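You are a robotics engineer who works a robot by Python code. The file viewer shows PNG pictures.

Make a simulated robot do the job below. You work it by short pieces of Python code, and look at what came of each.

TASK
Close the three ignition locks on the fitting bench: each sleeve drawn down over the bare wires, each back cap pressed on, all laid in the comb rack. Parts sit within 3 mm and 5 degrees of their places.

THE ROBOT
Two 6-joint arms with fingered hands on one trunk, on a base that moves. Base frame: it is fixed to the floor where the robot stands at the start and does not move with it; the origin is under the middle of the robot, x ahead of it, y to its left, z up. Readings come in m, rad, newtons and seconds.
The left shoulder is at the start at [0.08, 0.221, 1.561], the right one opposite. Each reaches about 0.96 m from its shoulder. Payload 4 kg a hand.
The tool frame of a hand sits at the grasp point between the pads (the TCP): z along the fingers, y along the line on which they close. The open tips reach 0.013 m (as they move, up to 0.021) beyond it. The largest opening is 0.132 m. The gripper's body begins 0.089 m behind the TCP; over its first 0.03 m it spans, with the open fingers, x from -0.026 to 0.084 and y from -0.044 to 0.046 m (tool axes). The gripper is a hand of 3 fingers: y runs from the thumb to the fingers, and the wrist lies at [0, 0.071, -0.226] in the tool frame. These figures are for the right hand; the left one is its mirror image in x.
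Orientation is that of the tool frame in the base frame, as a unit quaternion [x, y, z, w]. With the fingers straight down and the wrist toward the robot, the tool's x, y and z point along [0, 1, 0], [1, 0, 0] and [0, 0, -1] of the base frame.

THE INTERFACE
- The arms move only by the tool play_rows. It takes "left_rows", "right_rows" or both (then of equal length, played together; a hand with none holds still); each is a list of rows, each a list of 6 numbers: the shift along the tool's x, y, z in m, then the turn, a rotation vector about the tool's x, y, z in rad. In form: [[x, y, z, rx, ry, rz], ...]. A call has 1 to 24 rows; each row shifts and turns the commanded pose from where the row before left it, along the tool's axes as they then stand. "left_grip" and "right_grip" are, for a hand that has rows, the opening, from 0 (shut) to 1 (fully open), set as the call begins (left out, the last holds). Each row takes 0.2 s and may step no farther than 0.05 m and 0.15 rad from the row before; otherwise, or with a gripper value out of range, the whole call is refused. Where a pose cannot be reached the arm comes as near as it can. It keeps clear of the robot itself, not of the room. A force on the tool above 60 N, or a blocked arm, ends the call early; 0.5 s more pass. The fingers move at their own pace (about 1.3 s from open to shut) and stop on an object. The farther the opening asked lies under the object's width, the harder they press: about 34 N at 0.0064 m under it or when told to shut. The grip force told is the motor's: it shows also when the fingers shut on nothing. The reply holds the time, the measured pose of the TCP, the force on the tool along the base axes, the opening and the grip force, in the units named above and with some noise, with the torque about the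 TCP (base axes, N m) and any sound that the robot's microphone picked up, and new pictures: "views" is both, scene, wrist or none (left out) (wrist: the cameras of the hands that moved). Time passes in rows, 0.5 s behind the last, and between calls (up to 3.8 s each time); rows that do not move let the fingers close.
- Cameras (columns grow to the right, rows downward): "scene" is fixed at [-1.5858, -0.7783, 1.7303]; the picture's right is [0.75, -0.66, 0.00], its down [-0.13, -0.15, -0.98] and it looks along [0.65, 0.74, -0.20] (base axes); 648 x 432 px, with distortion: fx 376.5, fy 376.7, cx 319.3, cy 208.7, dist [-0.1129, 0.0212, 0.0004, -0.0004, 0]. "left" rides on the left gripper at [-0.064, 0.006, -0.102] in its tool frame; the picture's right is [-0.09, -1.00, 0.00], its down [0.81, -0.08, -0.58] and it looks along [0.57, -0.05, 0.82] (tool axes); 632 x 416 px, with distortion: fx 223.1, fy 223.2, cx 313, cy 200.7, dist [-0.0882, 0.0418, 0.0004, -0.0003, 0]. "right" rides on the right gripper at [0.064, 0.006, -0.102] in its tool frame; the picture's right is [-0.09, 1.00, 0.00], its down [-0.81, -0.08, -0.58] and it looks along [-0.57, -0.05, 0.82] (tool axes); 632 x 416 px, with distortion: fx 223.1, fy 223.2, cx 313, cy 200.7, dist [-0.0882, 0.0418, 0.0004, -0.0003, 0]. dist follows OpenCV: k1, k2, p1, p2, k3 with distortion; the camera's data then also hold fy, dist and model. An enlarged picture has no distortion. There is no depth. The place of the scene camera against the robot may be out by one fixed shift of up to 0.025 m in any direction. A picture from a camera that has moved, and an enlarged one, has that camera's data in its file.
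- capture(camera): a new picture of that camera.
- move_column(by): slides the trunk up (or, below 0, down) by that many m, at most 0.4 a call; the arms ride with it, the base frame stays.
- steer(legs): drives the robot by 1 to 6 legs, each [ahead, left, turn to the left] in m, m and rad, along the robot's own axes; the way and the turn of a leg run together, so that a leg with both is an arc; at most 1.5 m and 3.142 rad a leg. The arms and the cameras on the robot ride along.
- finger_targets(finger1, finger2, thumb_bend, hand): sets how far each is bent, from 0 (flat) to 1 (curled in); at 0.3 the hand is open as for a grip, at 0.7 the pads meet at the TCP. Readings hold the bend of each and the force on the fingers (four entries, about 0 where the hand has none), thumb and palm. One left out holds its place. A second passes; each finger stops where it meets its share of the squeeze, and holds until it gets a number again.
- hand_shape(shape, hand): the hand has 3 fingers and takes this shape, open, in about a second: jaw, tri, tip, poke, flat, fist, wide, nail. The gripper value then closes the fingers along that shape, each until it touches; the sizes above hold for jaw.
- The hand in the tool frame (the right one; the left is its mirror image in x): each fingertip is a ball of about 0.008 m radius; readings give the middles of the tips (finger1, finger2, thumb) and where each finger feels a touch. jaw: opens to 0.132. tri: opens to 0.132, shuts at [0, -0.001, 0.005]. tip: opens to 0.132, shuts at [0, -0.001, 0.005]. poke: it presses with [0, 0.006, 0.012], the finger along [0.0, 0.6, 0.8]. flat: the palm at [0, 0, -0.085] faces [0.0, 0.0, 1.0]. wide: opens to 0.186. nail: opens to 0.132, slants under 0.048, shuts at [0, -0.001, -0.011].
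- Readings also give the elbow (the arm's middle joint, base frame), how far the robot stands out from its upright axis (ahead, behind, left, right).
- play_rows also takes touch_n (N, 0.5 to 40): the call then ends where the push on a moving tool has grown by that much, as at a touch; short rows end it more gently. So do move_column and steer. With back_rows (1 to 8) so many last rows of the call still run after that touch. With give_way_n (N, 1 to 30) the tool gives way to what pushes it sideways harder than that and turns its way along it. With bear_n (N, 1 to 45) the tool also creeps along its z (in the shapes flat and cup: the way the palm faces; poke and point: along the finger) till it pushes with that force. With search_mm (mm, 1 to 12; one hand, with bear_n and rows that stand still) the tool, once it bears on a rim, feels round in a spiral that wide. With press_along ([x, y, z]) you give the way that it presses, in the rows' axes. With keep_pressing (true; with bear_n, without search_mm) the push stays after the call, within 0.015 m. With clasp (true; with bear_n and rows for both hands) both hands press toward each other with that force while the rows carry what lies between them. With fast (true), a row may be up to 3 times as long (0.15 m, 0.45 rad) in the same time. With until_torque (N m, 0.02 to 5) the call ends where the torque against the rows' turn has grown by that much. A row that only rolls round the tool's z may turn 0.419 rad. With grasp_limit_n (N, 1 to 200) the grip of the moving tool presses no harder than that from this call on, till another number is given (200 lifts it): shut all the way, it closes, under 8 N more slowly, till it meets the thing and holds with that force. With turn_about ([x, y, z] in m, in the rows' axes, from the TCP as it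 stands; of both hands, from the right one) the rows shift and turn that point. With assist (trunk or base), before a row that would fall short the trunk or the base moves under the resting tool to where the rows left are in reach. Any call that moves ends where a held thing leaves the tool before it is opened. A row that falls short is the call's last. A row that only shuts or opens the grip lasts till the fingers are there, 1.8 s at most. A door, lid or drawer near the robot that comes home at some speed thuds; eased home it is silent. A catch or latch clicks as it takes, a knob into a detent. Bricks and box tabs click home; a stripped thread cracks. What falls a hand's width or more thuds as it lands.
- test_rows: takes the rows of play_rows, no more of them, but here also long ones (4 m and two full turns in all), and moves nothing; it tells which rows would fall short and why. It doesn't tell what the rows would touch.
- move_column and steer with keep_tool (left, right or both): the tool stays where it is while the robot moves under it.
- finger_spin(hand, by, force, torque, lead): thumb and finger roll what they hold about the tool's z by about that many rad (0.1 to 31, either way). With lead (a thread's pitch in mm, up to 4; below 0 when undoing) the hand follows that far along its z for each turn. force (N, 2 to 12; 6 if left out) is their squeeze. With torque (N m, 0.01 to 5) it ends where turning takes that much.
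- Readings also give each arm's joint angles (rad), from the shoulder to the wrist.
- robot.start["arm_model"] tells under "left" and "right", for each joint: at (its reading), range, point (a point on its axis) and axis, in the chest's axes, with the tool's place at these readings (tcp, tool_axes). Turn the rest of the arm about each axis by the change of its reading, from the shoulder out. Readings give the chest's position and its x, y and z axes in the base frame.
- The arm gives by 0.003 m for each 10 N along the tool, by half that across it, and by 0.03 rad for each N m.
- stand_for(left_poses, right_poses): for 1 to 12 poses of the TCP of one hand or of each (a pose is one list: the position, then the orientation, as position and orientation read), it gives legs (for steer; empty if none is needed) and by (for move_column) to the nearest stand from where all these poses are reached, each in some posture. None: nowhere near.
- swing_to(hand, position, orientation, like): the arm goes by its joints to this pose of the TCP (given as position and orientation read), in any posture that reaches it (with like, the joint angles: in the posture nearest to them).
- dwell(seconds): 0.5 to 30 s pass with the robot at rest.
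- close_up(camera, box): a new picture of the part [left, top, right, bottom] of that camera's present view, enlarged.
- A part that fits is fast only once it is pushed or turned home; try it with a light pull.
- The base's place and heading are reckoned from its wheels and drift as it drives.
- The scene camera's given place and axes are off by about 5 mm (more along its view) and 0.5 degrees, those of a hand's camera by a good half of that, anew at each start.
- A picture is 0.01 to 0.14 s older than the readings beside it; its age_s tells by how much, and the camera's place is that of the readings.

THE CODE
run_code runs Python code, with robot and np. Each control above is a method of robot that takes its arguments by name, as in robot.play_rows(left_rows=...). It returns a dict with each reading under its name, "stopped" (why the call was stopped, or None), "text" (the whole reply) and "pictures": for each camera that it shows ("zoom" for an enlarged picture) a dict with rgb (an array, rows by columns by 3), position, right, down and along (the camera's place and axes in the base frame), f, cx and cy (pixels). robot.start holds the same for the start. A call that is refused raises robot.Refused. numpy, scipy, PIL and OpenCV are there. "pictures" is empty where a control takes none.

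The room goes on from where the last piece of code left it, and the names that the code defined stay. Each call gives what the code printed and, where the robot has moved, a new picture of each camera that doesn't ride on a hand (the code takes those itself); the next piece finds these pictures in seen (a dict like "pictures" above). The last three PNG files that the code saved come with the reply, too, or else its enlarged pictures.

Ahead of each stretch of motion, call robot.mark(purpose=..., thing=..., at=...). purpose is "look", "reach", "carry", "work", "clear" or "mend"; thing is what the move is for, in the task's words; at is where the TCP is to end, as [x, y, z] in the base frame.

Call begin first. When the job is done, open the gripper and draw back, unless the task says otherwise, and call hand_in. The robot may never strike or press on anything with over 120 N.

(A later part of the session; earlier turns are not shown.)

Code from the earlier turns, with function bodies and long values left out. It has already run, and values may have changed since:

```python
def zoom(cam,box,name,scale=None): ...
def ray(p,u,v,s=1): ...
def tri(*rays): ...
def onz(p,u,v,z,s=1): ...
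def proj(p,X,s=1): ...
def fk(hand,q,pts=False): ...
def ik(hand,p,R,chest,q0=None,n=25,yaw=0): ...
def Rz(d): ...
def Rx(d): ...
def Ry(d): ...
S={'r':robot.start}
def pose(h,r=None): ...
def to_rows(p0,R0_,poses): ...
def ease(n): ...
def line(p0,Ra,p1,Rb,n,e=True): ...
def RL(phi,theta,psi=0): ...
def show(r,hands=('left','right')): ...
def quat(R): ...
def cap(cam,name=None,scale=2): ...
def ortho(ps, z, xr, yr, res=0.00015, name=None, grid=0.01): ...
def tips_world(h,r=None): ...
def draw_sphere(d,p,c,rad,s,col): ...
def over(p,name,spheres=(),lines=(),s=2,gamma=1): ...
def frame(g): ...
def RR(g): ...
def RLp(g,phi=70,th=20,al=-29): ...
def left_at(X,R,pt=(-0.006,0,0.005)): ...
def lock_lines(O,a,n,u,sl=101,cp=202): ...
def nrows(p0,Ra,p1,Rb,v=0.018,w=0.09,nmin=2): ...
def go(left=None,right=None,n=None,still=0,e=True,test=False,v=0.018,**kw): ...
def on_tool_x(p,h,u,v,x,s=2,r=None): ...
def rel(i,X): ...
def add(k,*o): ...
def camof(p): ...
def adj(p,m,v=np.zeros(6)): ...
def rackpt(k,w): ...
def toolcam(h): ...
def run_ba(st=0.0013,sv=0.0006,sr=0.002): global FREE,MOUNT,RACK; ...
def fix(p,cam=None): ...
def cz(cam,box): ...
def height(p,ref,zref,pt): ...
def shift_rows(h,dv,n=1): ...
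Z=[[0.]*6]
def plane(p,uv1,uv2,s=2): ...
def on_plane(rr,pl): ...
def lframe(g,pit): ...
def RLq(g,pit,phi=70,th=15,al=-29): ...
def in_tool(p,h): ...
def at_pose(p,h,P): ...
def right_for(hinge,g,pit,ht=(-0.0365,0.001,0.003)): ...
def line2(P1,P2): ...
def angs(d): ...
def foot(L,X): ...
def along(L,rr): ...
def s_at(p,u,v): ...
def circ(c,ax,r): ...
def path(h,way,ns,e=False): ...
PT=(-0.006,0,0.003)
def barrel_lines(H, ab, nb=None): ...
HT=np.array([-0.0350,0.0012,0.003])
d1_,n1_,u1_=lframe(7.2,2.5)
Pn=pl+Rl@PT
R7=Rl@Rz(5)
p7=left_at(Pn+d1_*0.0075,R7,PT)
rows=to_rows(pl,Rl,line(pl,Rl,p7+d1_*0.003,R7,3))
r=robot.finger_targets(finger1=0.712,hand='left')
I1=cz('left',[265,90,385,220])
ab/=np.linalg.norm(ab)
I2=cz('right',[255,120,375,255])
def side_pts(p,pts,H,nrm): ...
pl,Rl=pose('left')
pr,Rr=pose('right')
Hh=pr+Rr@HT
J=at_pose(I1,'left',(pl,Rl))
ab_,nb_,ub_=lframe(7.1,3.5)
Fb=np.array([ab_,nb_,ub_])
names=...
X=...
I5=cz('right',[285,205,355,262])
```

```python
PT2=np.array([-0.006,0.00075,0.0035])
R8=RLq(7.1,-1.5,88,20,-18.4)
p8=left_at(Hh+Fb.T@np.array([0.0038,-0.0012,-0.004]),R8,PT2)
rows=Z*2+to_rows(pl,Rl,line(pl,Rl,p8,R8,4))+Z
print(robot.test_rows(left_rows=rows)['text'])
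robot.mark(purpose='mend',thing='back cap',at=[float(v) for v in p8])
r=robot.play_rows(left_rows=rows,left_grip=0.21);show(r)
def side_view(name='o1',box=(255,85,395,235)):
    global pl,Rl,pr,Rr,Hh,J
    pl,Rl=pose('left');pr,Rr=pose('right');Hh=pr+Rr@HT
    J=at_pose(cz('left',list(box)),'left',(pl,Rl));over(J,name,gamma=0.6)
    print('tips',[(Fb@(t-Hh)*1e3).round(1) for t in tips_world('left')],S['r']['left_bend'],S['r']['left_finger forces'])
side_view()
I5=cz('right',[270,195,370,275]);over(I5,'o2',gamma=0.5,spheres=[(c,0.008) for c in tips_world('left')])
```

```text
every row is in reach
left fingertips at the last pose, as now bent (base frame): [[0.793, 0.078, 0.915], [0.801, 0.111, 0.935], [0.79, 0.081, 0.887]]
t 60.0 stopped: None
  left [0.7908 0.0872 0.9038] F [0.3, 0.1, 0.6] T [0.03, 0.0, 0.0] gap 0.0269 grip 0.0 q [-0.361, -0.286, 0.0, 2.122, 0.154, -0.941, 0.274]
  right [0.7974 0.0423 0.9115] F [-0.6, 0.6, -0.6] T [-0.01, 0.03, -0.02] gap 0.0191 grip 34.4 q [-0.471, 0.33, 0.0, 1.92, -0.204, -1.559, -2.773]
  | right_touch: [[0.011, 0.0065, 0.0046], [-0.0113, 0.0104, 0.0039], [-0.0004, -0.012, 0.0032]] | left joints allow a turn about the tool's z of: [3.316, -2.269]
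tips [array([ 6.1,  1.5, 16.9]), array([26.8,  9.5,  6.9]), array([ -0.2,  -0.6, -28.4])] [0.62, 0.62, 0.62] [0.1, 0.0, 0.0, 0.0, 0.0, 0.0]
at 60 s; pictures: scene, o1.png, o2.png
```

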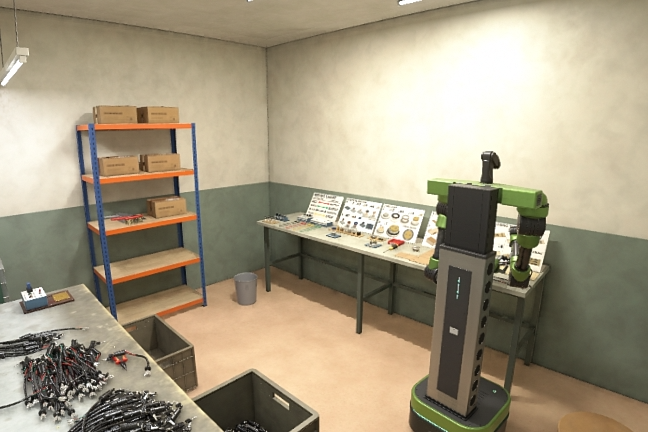

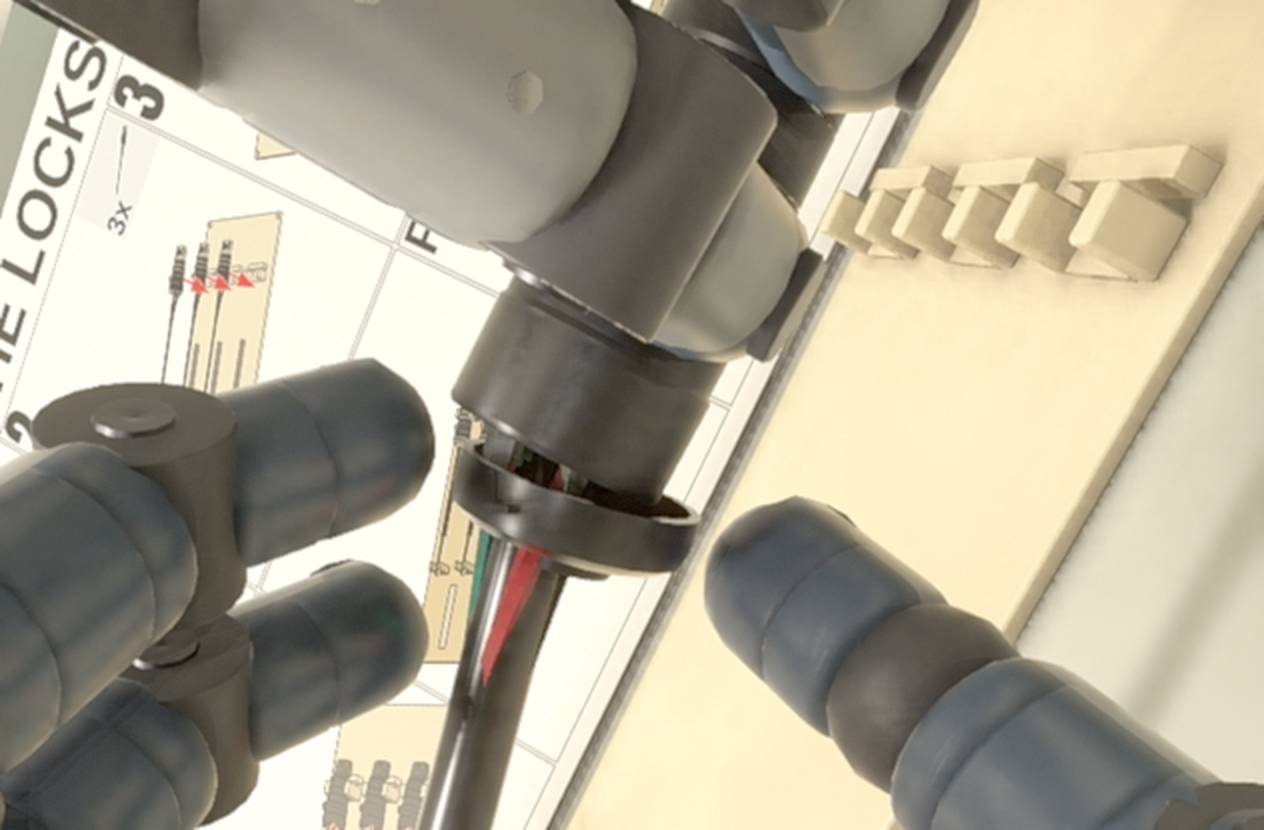

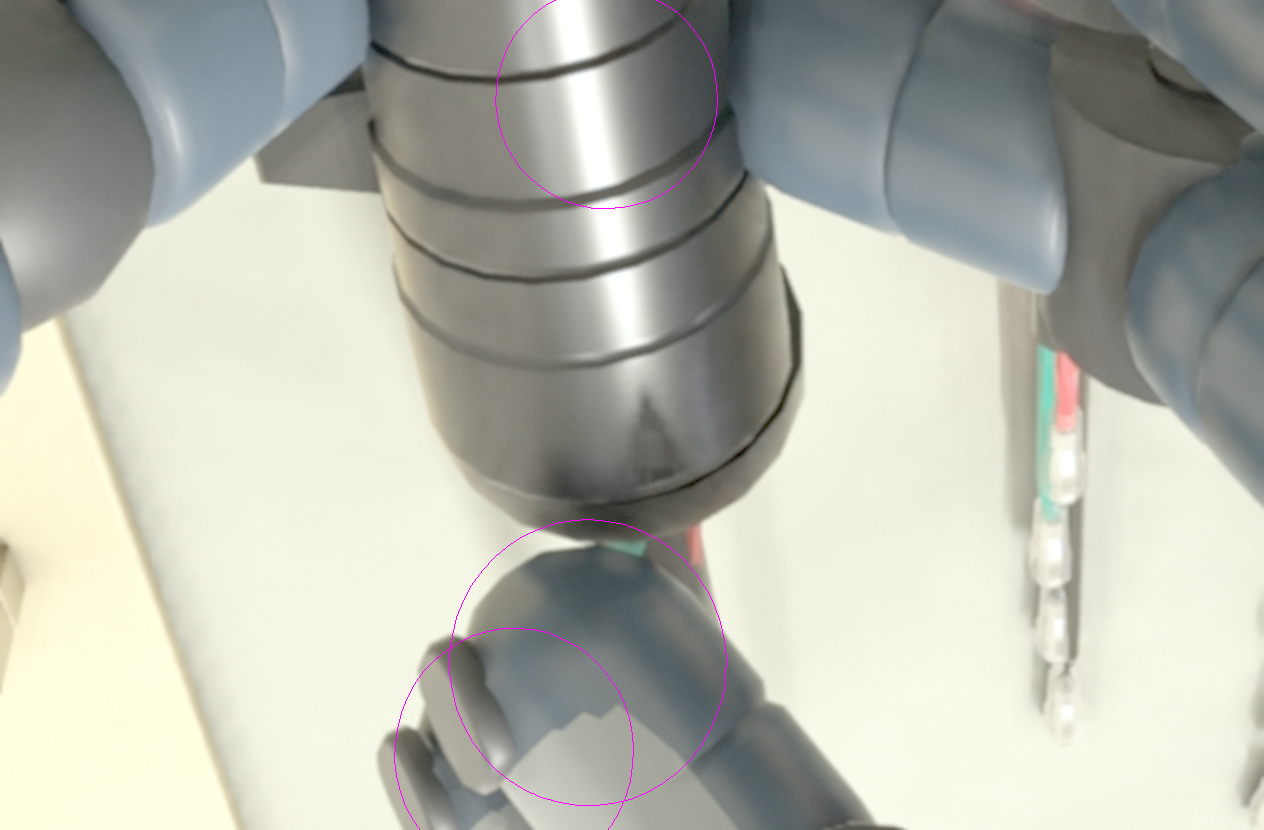

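```python
def sp(**k):
    out={}
    for nm,(u,v) in k.items():
        x=on_plane(ray(J,u,v,2),(Hh,nb_));out[nm]=(Fb@(x-Hh)*1e3)[[0,2]].round(1)
    print(out);return out
o=sp(btop=(453,397),bbot=(660,502),rimtop=(463,441),rimbot=(701,521),backtop=(453,497),backbot=(683,567),finger=(348,437),thumb=(790,585),sleeve=(457,825))
```

```text
{'btop': array([-0.9,  9.9]), 'bbot': array([ -1. , -13.4]), 'rimtop': array([2.4, 7.2]), 'rimbot': array([ -1.2, -18.2]), 'backtop': array([7.8, 5.6]), 'backbot': array([  3.8, -18.9]), 'finger': array([ 7. , 17.2]), 'thumb': array([  0.5, -30.4]), 'sleeve': array([ 39.3, -10.4])}
at 60 s; pictures: none, as the robot has not moved
```

```python
r=robot.play_rows(left_rows=shift_rows('left',ab_*0.004-nb_*0.0025,2),grasp_limit_n=30)
r=robot.finger_targets(finger1=0.70,finger2=0.57,thumb_bend=0.70,hand='left');show(r)
side_view()
I5=cz('right',[270,195,370,275]);over(I5,'o2',gamma=0.5,spheres=[(c,0.008) for c in tips_world('left')])
```

```text
t 62.1 stopped: None
  left [0.7882 0.0927 0.9048] F [2.1, 1.6, 0.5] T [-0.02, -0.01, 0.02] gap 0.0108 grip 10.1 q [-0.353, -0.297, 0.0, 2.131, 0.162, -0.942, 0.264]
  right [0.797  0.0422 0.9113] F [-2.4, -2.3, -1.6] T [-0.04, 0.01, 0.07] gap 0.0186 grip 34.5 q [-0.471, 0.328, 0.0, 1.92, -0.202, -1.559, -2.775]
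  | left_mean force: [0.52, 1.42, 0.72] | left_touch: [[-0.0103, 0.0095, 0.0086], -, [-0.0046, -0.0067, 0.0115]] | right_mean force: [-0.25, -1.09, -1.59] | right_touch: [[0.0111, 0.007, 0.0043], [-0.0119, 0.0101, 0.0032], [0.0, -0.0111, 0.0031]]
tips [array([ 7.5,  3. , 11.4]), array([36.5,  9.2, 15. ]), array([ 12.1,  -2.1, -13.6])] [0.64, 0.56, 0.72] [9.3, 0.0, 0.1, 0.0, 10.4, 0.1]
at 62 s; pictures: scene, o1.png, o2.png
```

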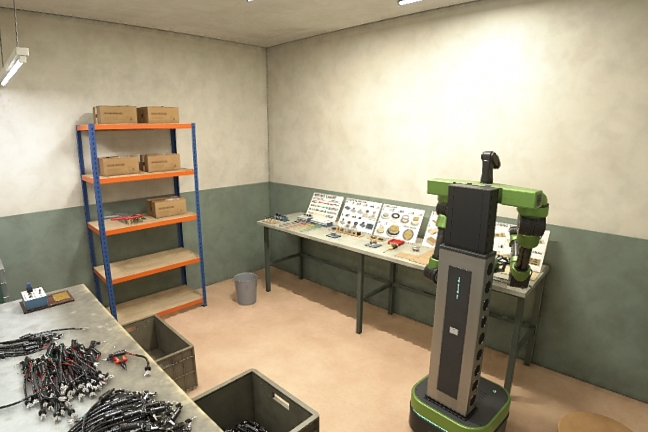

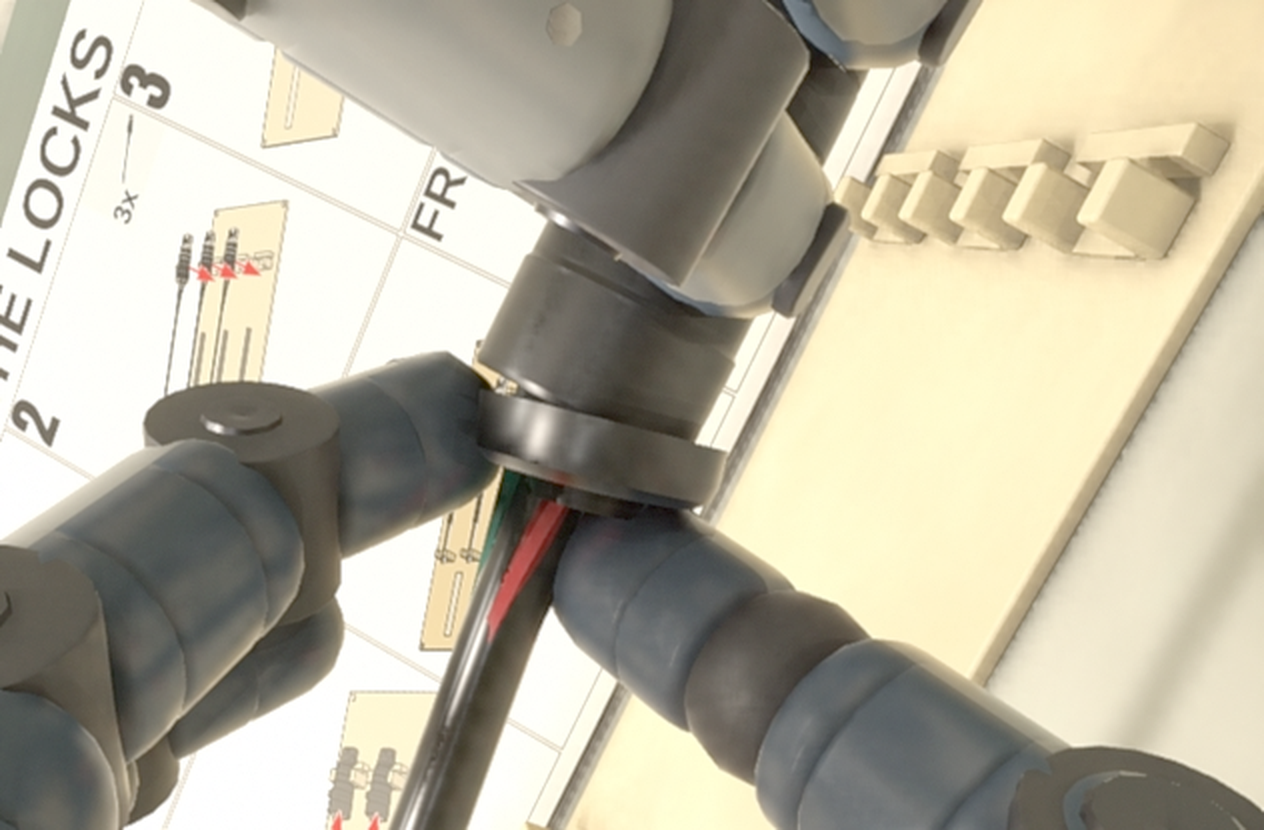

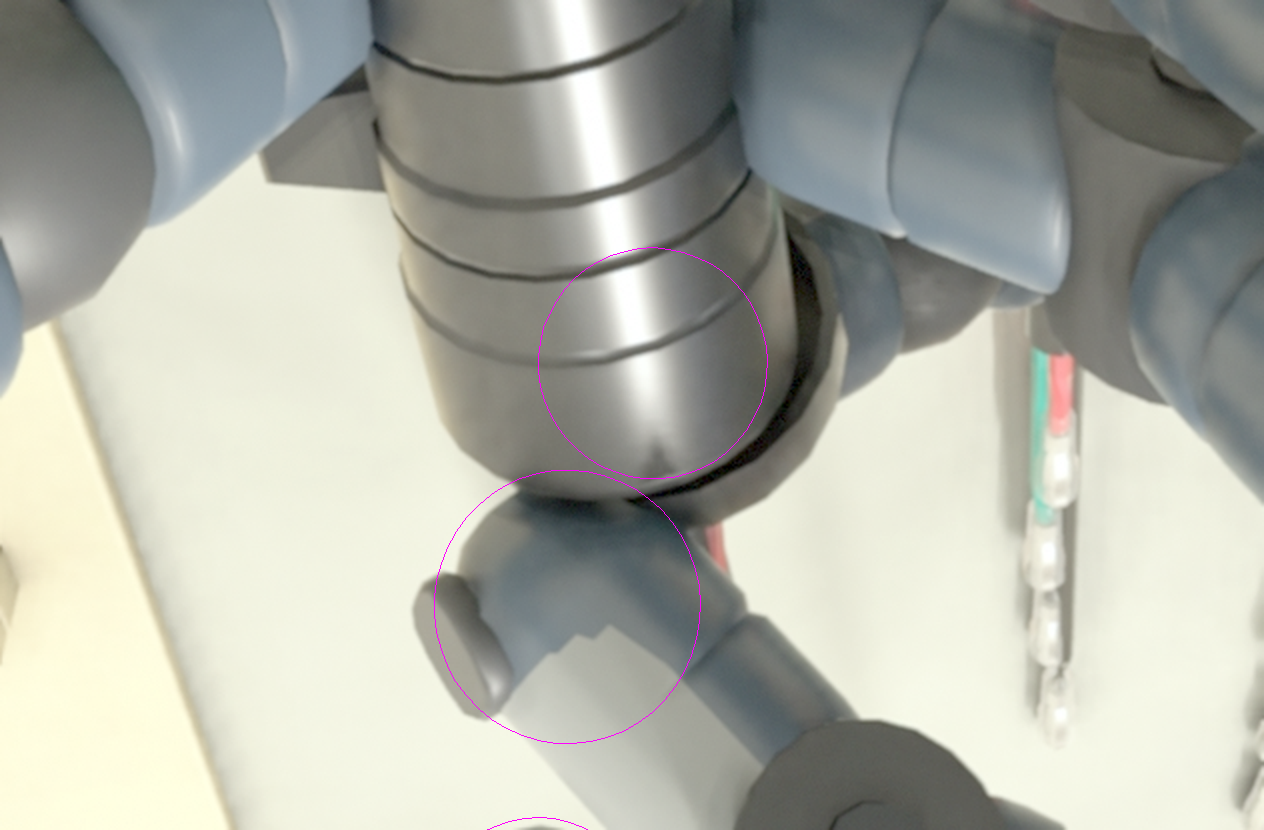

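```python
r=robot.finger_targets(finger1=0.62,thumb_bend=0.62,hand='left');S['r']=r
r=robot.play_rows(left_rows=shift_rows('left',-ab_*0.005-nb_*0.0003-ub_*0.0005,2)+Z,grasp_limit_n=7);show(r)
side_view()
I5=cz('right',[270,195,370,275]);over(I5,'o2',gamma=0.5,spheres=[(c,0.008) for c in tips_world('left')])
```

```text
t 64.0 stopped: None
  left [0.7889 0.0865 0.9039] F [0.0, 0.7, -0.3] T [-0.02, 0.01, 0.04] gap 0.0299 grip 0.1 q [-0.368, -0.291, 0.0, 2.126, 0.147, -0.937, 0.283]
  right [0.7974 0.0423 0.9115] F [0.6, 0.8, -0.8] T [-0.02, -0.03, 0.04] gap 0.018 grip 34.0 q [-0.471, 0.33, 0.0, 1.92, -0.204, -1.559, -2.773]
  | right_touch: [[0.0113, 0.0074, 0.0038], [-0.0116, 0.0097, 0.0027], [0.0001, -0.012, 0.0039]] | left joints allow a turn about the tool's z of: [3.491, -2.269]
tips [array([ 5.4,  0.9, 16.1]), array([30.1,  8.6, 14.3]), array([ -0.3,  -3.2, -28.6])] [0.62, 0.56, 0.62] [0.0, 0.0, 0.1, 0.0, 0.0, 0.0]
at 64 s; pictures: scene, o1.png, o2.png
```

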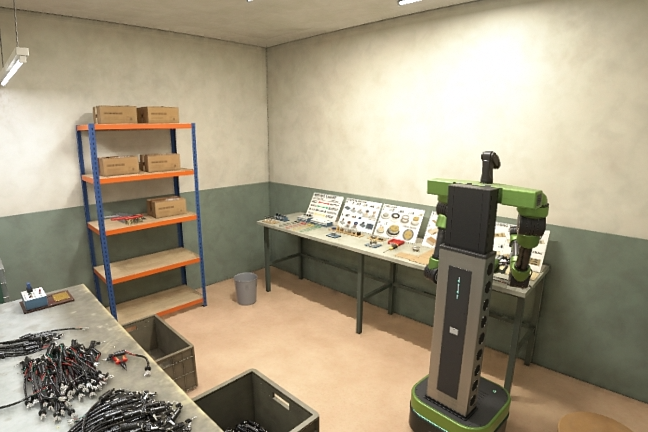

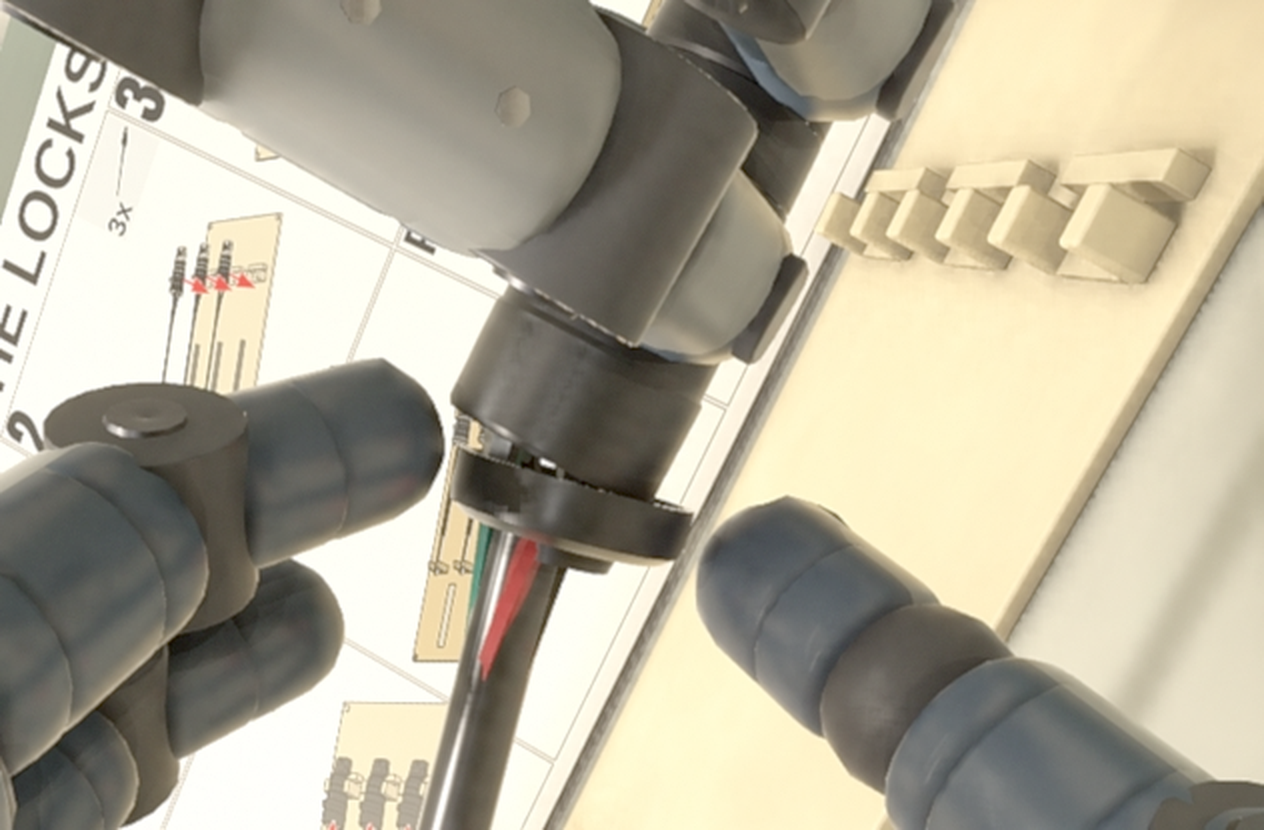

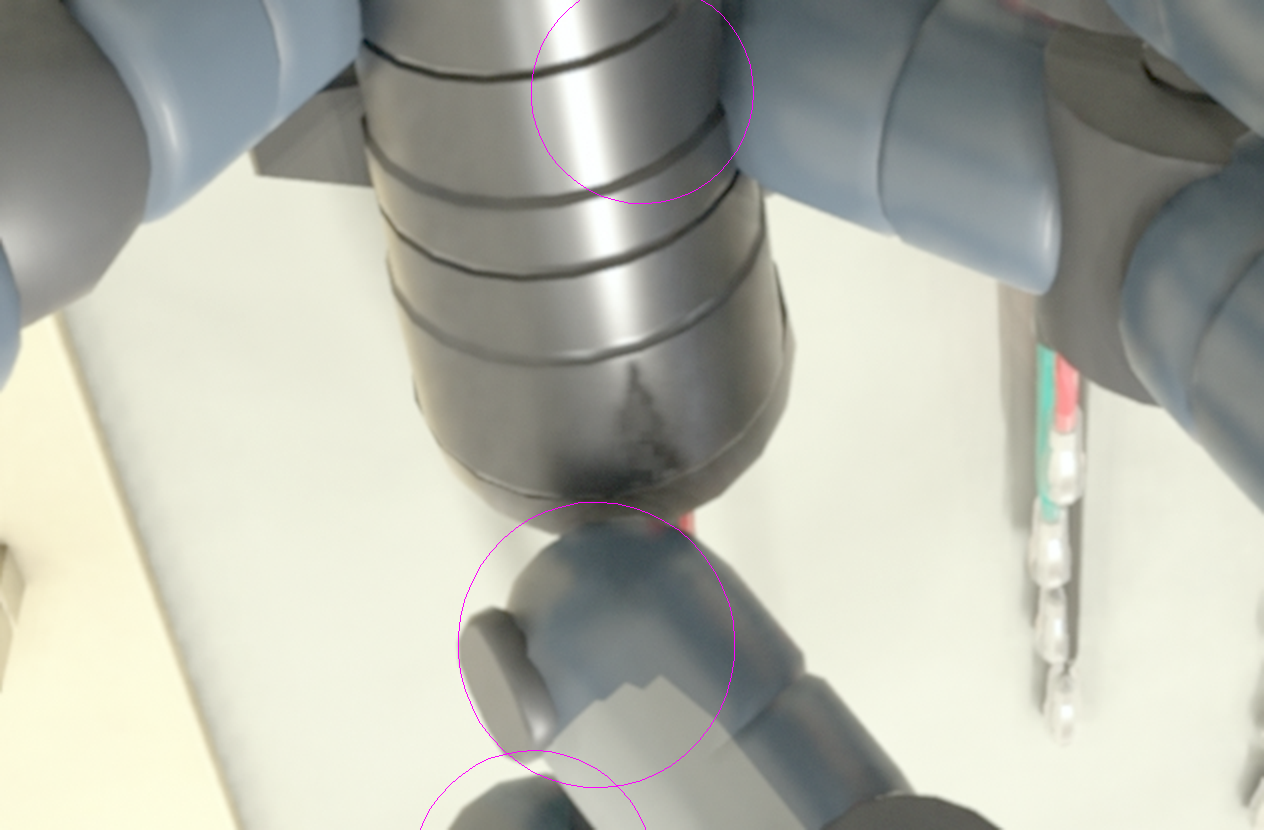

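```python
r=robot.play_rows(left_rows=shift_rows('left',-ab_*0.001,1))
r=robot.finger_targets(finger1=0.665,thumb_bend=0.665,hand='left');show(r)
side_view()
I5=cz('right',[270,195,370,275]);over(I5,'o2',gamma=0.5,spheres=[(c,0.008) for c in tips_world('left')])
```

```text
t 65.8 stopped: None
  left [0.7881 0.0855 0.9046] F [0.6, 0.6, 0.8] T [-0.04, -0.05, 0.03] gap 0.0184 grip 2.0 q [-0.374, -0.291, 0.0, 2.126, 0.143, -0.939, 0.288]
  right [0.7962 0.0429 0.9108] F [0.1, -0.2, -1.2] T [-0.05, 0.02, -0.01] gap 0.0179 grip 33.4 q [-0.471, 0.33, 0.0, 1.92, -0.204, -1.557, -2.773]
  | left_mean force: [-0.13, 0.21, 0.13] | left_touch: [[-0.0111, 0.0121, 0.0074], -, [0.0002, -0.007, 0.0045]] | right_mean force: [0.02, -0.03, -0.83] | right_touch: [[0.0112, 0.0064, 0.0035], [-0.0121, 0.0089, 0.0029], [-0.0006, -0.0127, 0.0039]]
tips [array([ 1.8,  0.7, 13.4]), array([28.6,  8.8, 15.8]), array([  1.7,  -3. , -19. ])] [0.64, 0.56, 0.66] [2.4, 0.0, 0.0, 0.0, 1.5, 0.1]
at 66 s; pictures: scene, o1.png, o2.png
```

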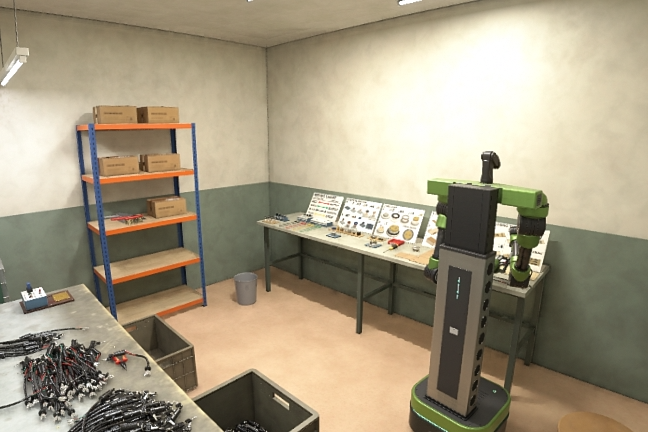

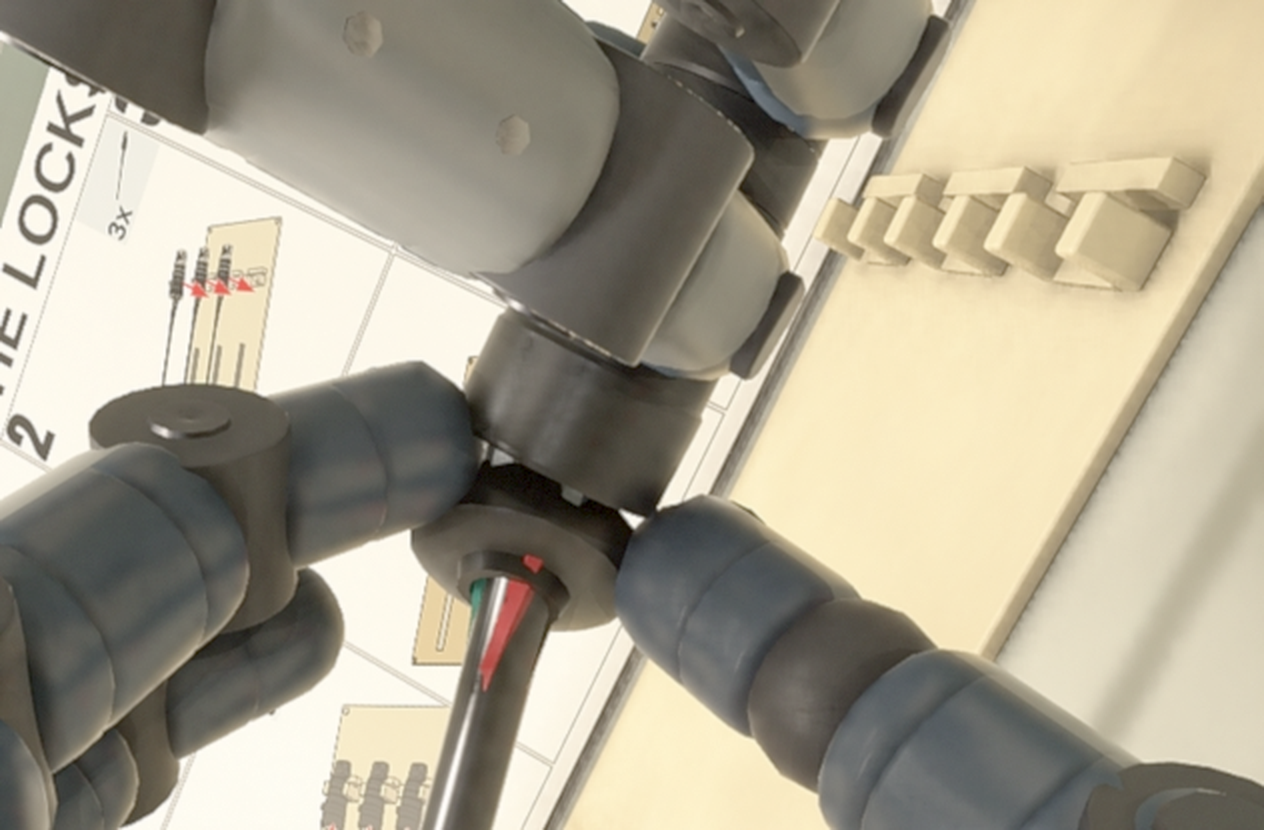

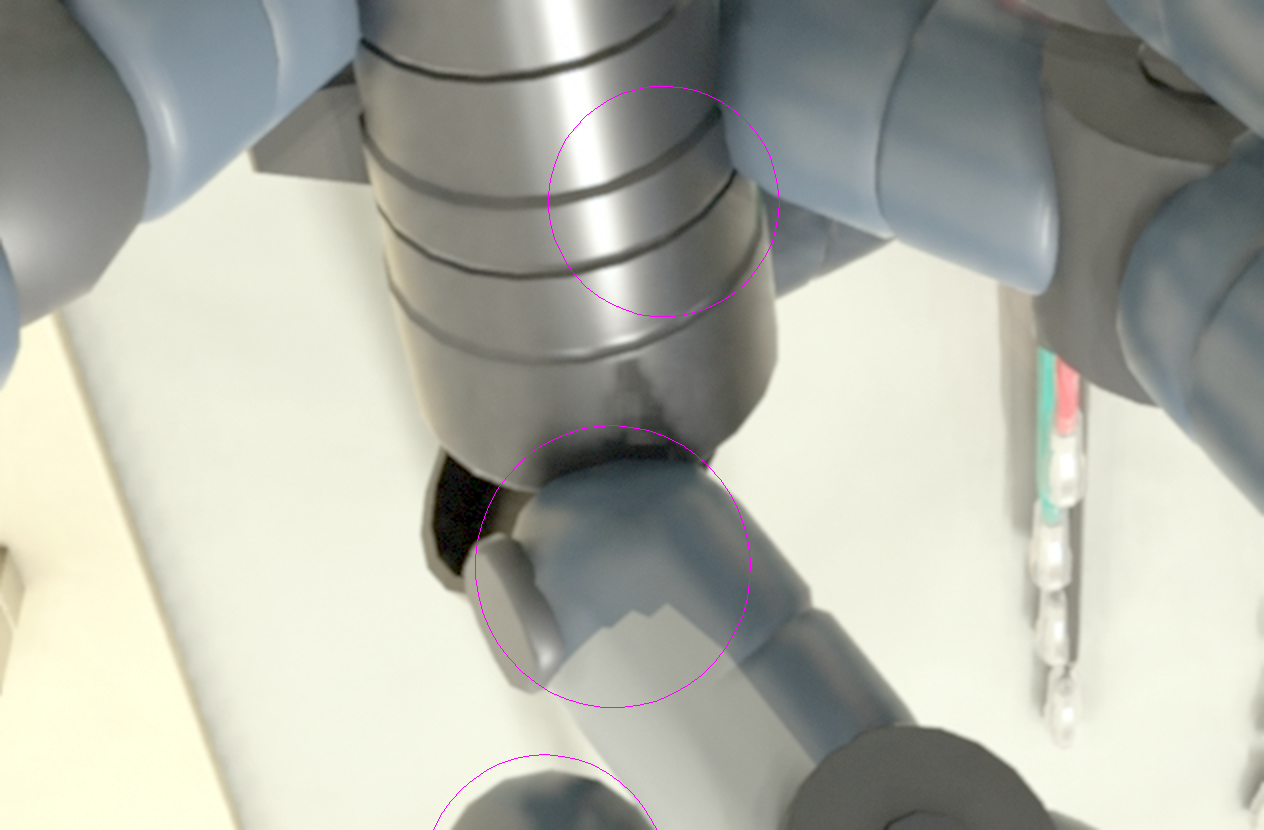

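```python
r=robot.finger_targets(finger1=0.60,finger2=0.53,thumb_bend=0.60,hand='left');S['r']=r
pl,Rl=pose('left');pr,Rr=pose('right');Hh=pr+Rr@HT
R9=RLq(7.1,-1.5,88,20,-24)
p9=left_at(Hh+Fb.T@np.array([0.028,-0.0012,-0.0065]),R9,PT)
robot.mark(purpose='mend',thing='back cap',at=[float(v) for v in p9])
r=robot.play_rows(left_rows=to_rows(pl,Rl,line(pl,Rl,p9,R9,4))+Z,grasp_limit_n=30);show(r)
side_view(box=(245,50,405,250))
I5=cz('right',[270,195,370,285]);over(I5,'o2',gamma=0.5,spheres=[(c,0.008) for c in tips_world('left')])
```

```text
t 68.6 stopped: None
  left [0.7864 0.1114 0.903 ] F [0.5, 0.5, 0.2] T [0.03, 0.03, 0.01] gap 0.0357 grip 0.0 q [-0.257, -0.321, 0.0, 2.138, 0.332, -0.937, 0.171]
  right [0.7962 0.043  0.9111] F [-0.2, 0.1, -1.1] T [-0.06, 0.0, 0.02] gap 0.0179 grip 34.5 q [-0.471, 0.33, 0.0, 1.92, -0.204, -1.559, -2.773]
  | right_touch: [[0.0109, 0.0067, 0.0034], [-0.0121, 0.0085, 0.0028], [0.0004, -0.0116, 0.004]] | left joints allow a turn about the tool's z of: [3.491, -2.269]
tips [array([32.8,  4.3, 16.6]), array([57.8, 12.2, 15.5]), array([ 20.2,  -3.2, -32.1])] [0.6, 0.53, 0.6] [0.0, 0.0, 0.1, 0.1, 0.1, 0.0]
at 69 s; pictures: scene, o1.png, o2.png
```

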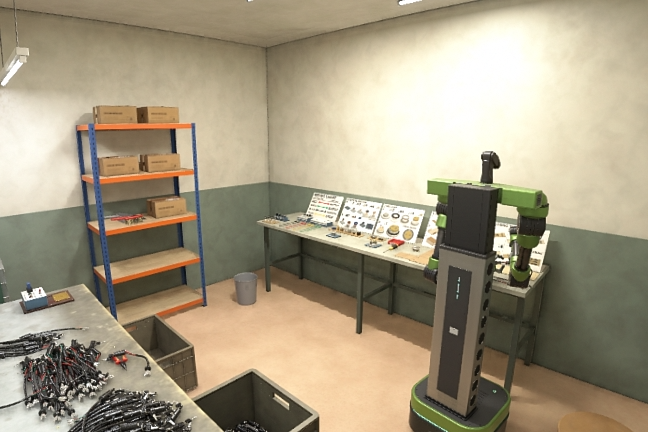

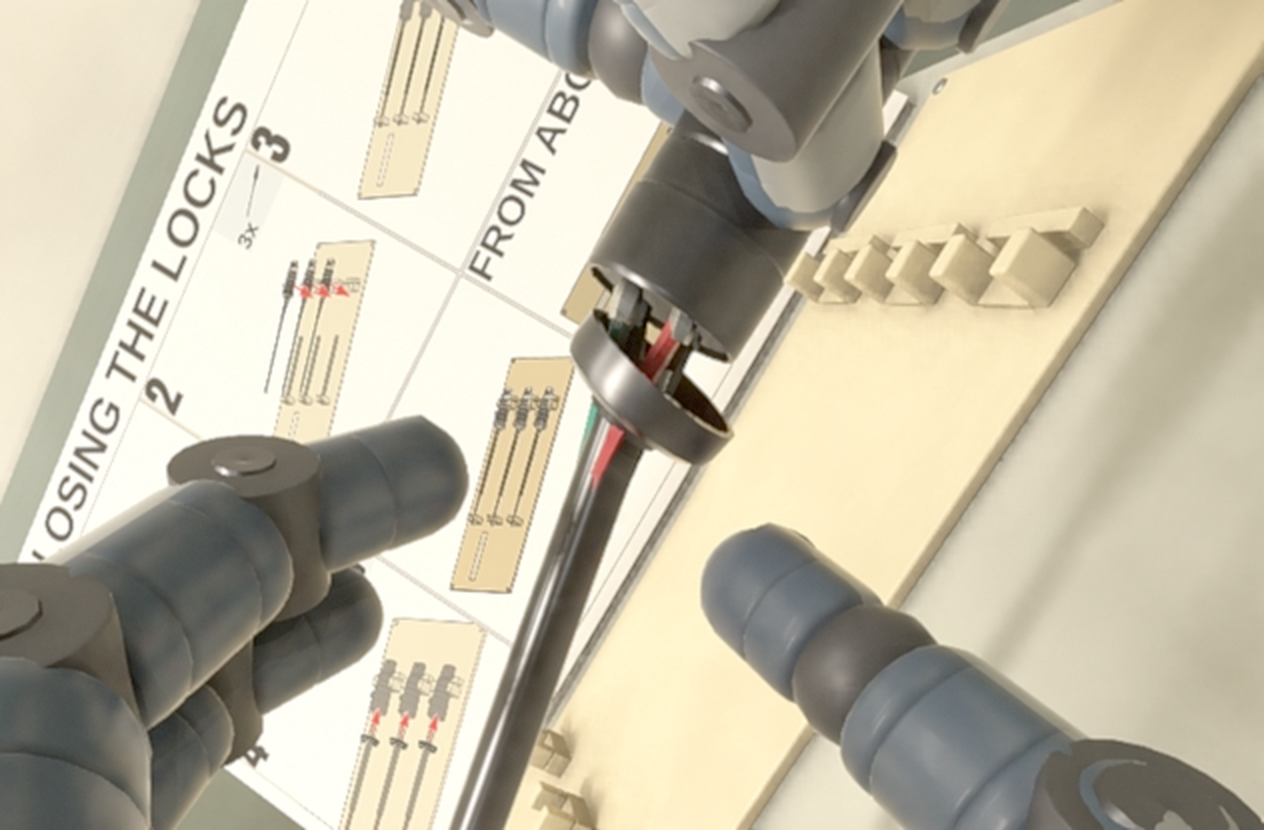

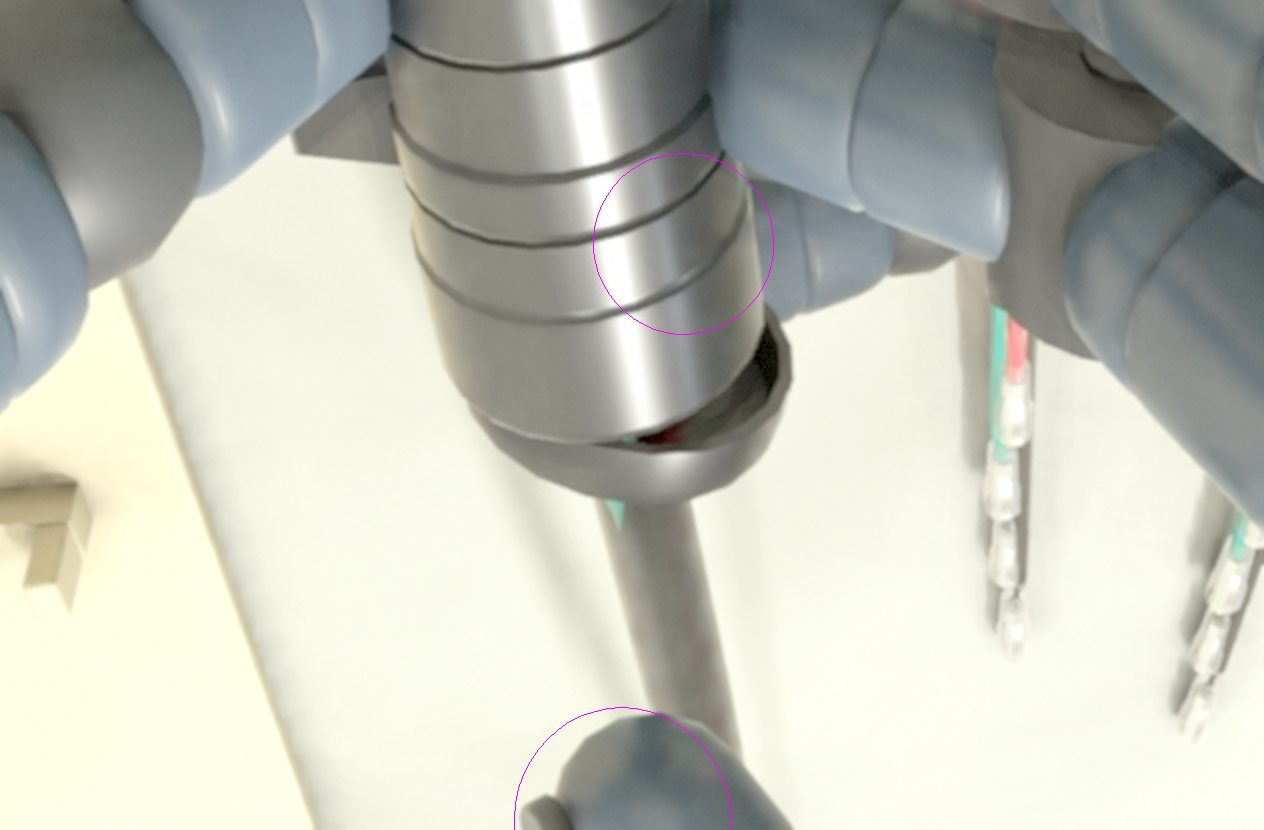

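```python
r=robot.finger_targets(finger1=0.70,thumb_bend=0.68,hand='left');S['r']=r
pl,Rl=pose('left')
print('tips',[(Fb@(t-Hh)*1e3).round(1) for t in tips_world('left')],r['left_bend'],r['left_fingertips'],r['left_finger forces'])
side_view(box=(255,70,405,240))
```

```text
tips [array([24.8,  1.9,  3.2]), array([57.9, 12.4, 15.6]), array([ 26. ,  -0.7, -21.6])] [0.7, 0.53, 0.68] [[-0.0122, 0.0081, 0.0065], [0.0119, 0.0359, 0.0049], [0.0, -0.0134, 0.0037]] [1.3, 0.1, 0.0, 0.0, 0.8, 0.0]
tips [array([24.9,  1.9,  3.3]), array([58. , 12.4, 15.7]), array([ 26.1,  -0.7, -21.5])] [0.7, 0.53, 0.68] [1.3, 0.1, 0.0, 0.0, 0.8, 0.0]
at 70 s; pictures: scene, o1.png
```

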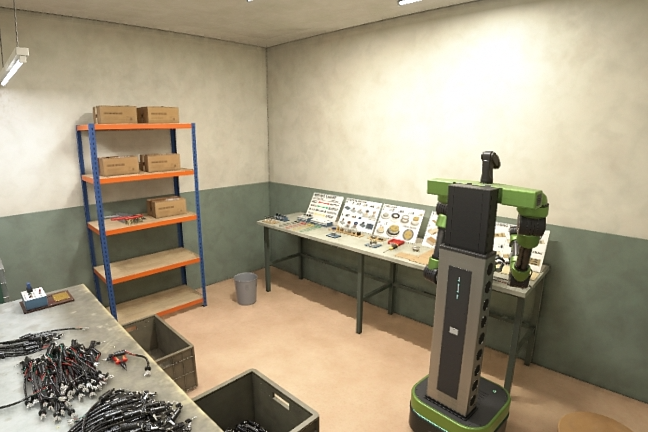

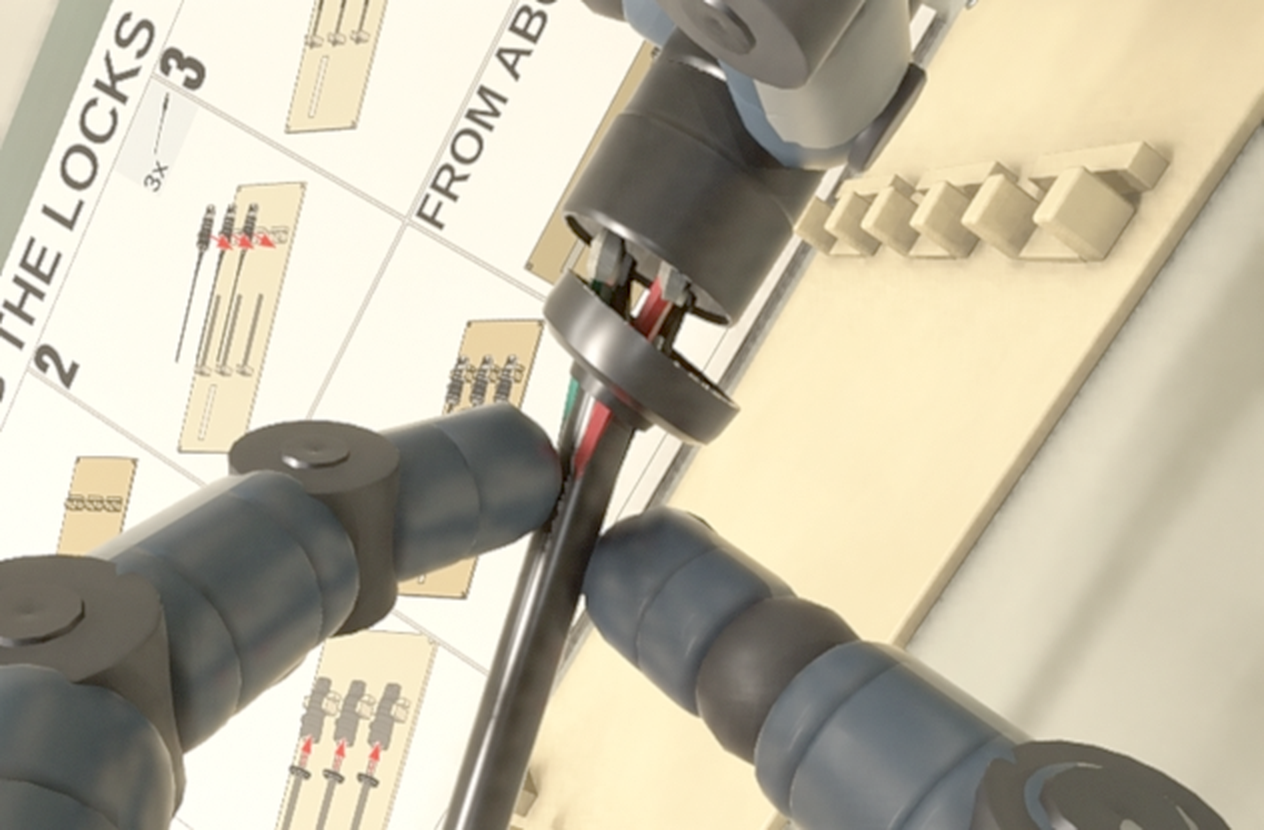

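```python
o=sp(btop=(566,216),bbot=(730,322),btop2=(622,113),bbot2=(793,222),rimtop=(571,269),rimbot=(740,408),rod1=(578,520),rod2=(481,825),finger=(490,475),thumb=(660,583))
bc=(o['btop']+o['bbot'])/2;bc2=(o['btop2']+o['bbot2'])/2;f=o['btop']-o['bbot']
print('barrel centre',bc,'axis pitch from face',np.degrees(np.arctan2(-f[0],f[1])),'from centres',np.degrees(np.arctan2(*(bc-bc2)[::-1])))
print('rod pitch',np.degrees(np.arctan2(*(o['rod2']-o['rod1'])[::-1])))
```

```text
{'btop': array([-0.4, 10.1]), 'bbot': array([ -1.6, -11.4]), 'btop2': array([-11.9,  10.6]), 'bbot2': array([-14. , -11.3]), 'rimtop': array([3.6, 6.8]), 'rimbot': array([  5.3, -17.9]), 'rod1': array([25.8, -8.8]), 'rod2': array([ 63.9, -19.3]), 'finger': array([26.7,  2.7]), 'thumb': array([ 27. , -21.6])}
barrel centre [-1.   -0.65] axis pitch from face -3.1945894651104356 from centres -1.4380857074036562
rod pitch -15.407703640642021
at 70 s; pictures: none, as the robot has not moved
```

```python
hc=np.array([-1.0,-0.65]);cur=np.array([26.85,-9.1]);Lv=20.3
pts=[hc+Lv*np.array([np.cos(np.radians(t)),np.sin(np.radians(t))]) for t in (-16.5,-8,0,7.7)]
rows=[];prev=cur
for k,q in zip((2,1,1,1),pts):
    rows+=shift_rows('left',(ab_*(q-prev)[0]+ub_*(q-prev)[1])/1e3,k);prev=q
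r=robot.play_rows(left_rows=rows+Z);show(r)
side_view(box=(265,85,395,225))
I5=cz('right',[270,195,370,275]);over(I5,'o2',gamma=0.5,spheres=[(c,0.008) for c in tips_world('left')])
```

```text
t 71.6 stopped: stopped in row 6 (left hand): the held thing left the tool; the commanded pose is now the measured one
  left [0.7875 0.1023 0.9113] F [-0.3, -0.6, 0.7] T [0.02, 0.0, 0.01] gap 0.0078 grip 0.8 q [-0.284, -0.311, 0.0, 2.155, 0.298, -0.956, 0.213]
  right [0.7962 0.0432 0.9113] F [-0.4, 0.4, -0.7] T [0.04, 0.01, -0.01] gap 0.0181 grip 33.8 q [-0.471, 0.33, 0.0, 1.92, -0.202, -1.559, -2.772]
  | left_touch: [-, -, [-0.0015, -0.0053, 0.0061]] | right_touch: [[0.0105, 0.0071, 0.0042], [-0.0121, 0.0092, 0.003], [-0.0006, -0.0119, 0.004]] | left joints allow a turn about the tool's z of: [3.491, -2.269] | stopped in row 6 (left hand): the held thing left the tool; the commanded pose is now the measured one
tips [array([16. ,  1.5, 11.6]), array([49. , 12.1, 24.2]), array([ 18. ,  -2. , -12.1])] [0.7, 0.53, 0.67] [0.3, 0.1, 0.0, 0.0, 1.1, 0.0]
at 72 s; pictures: scene, o1.png, o2.png
```

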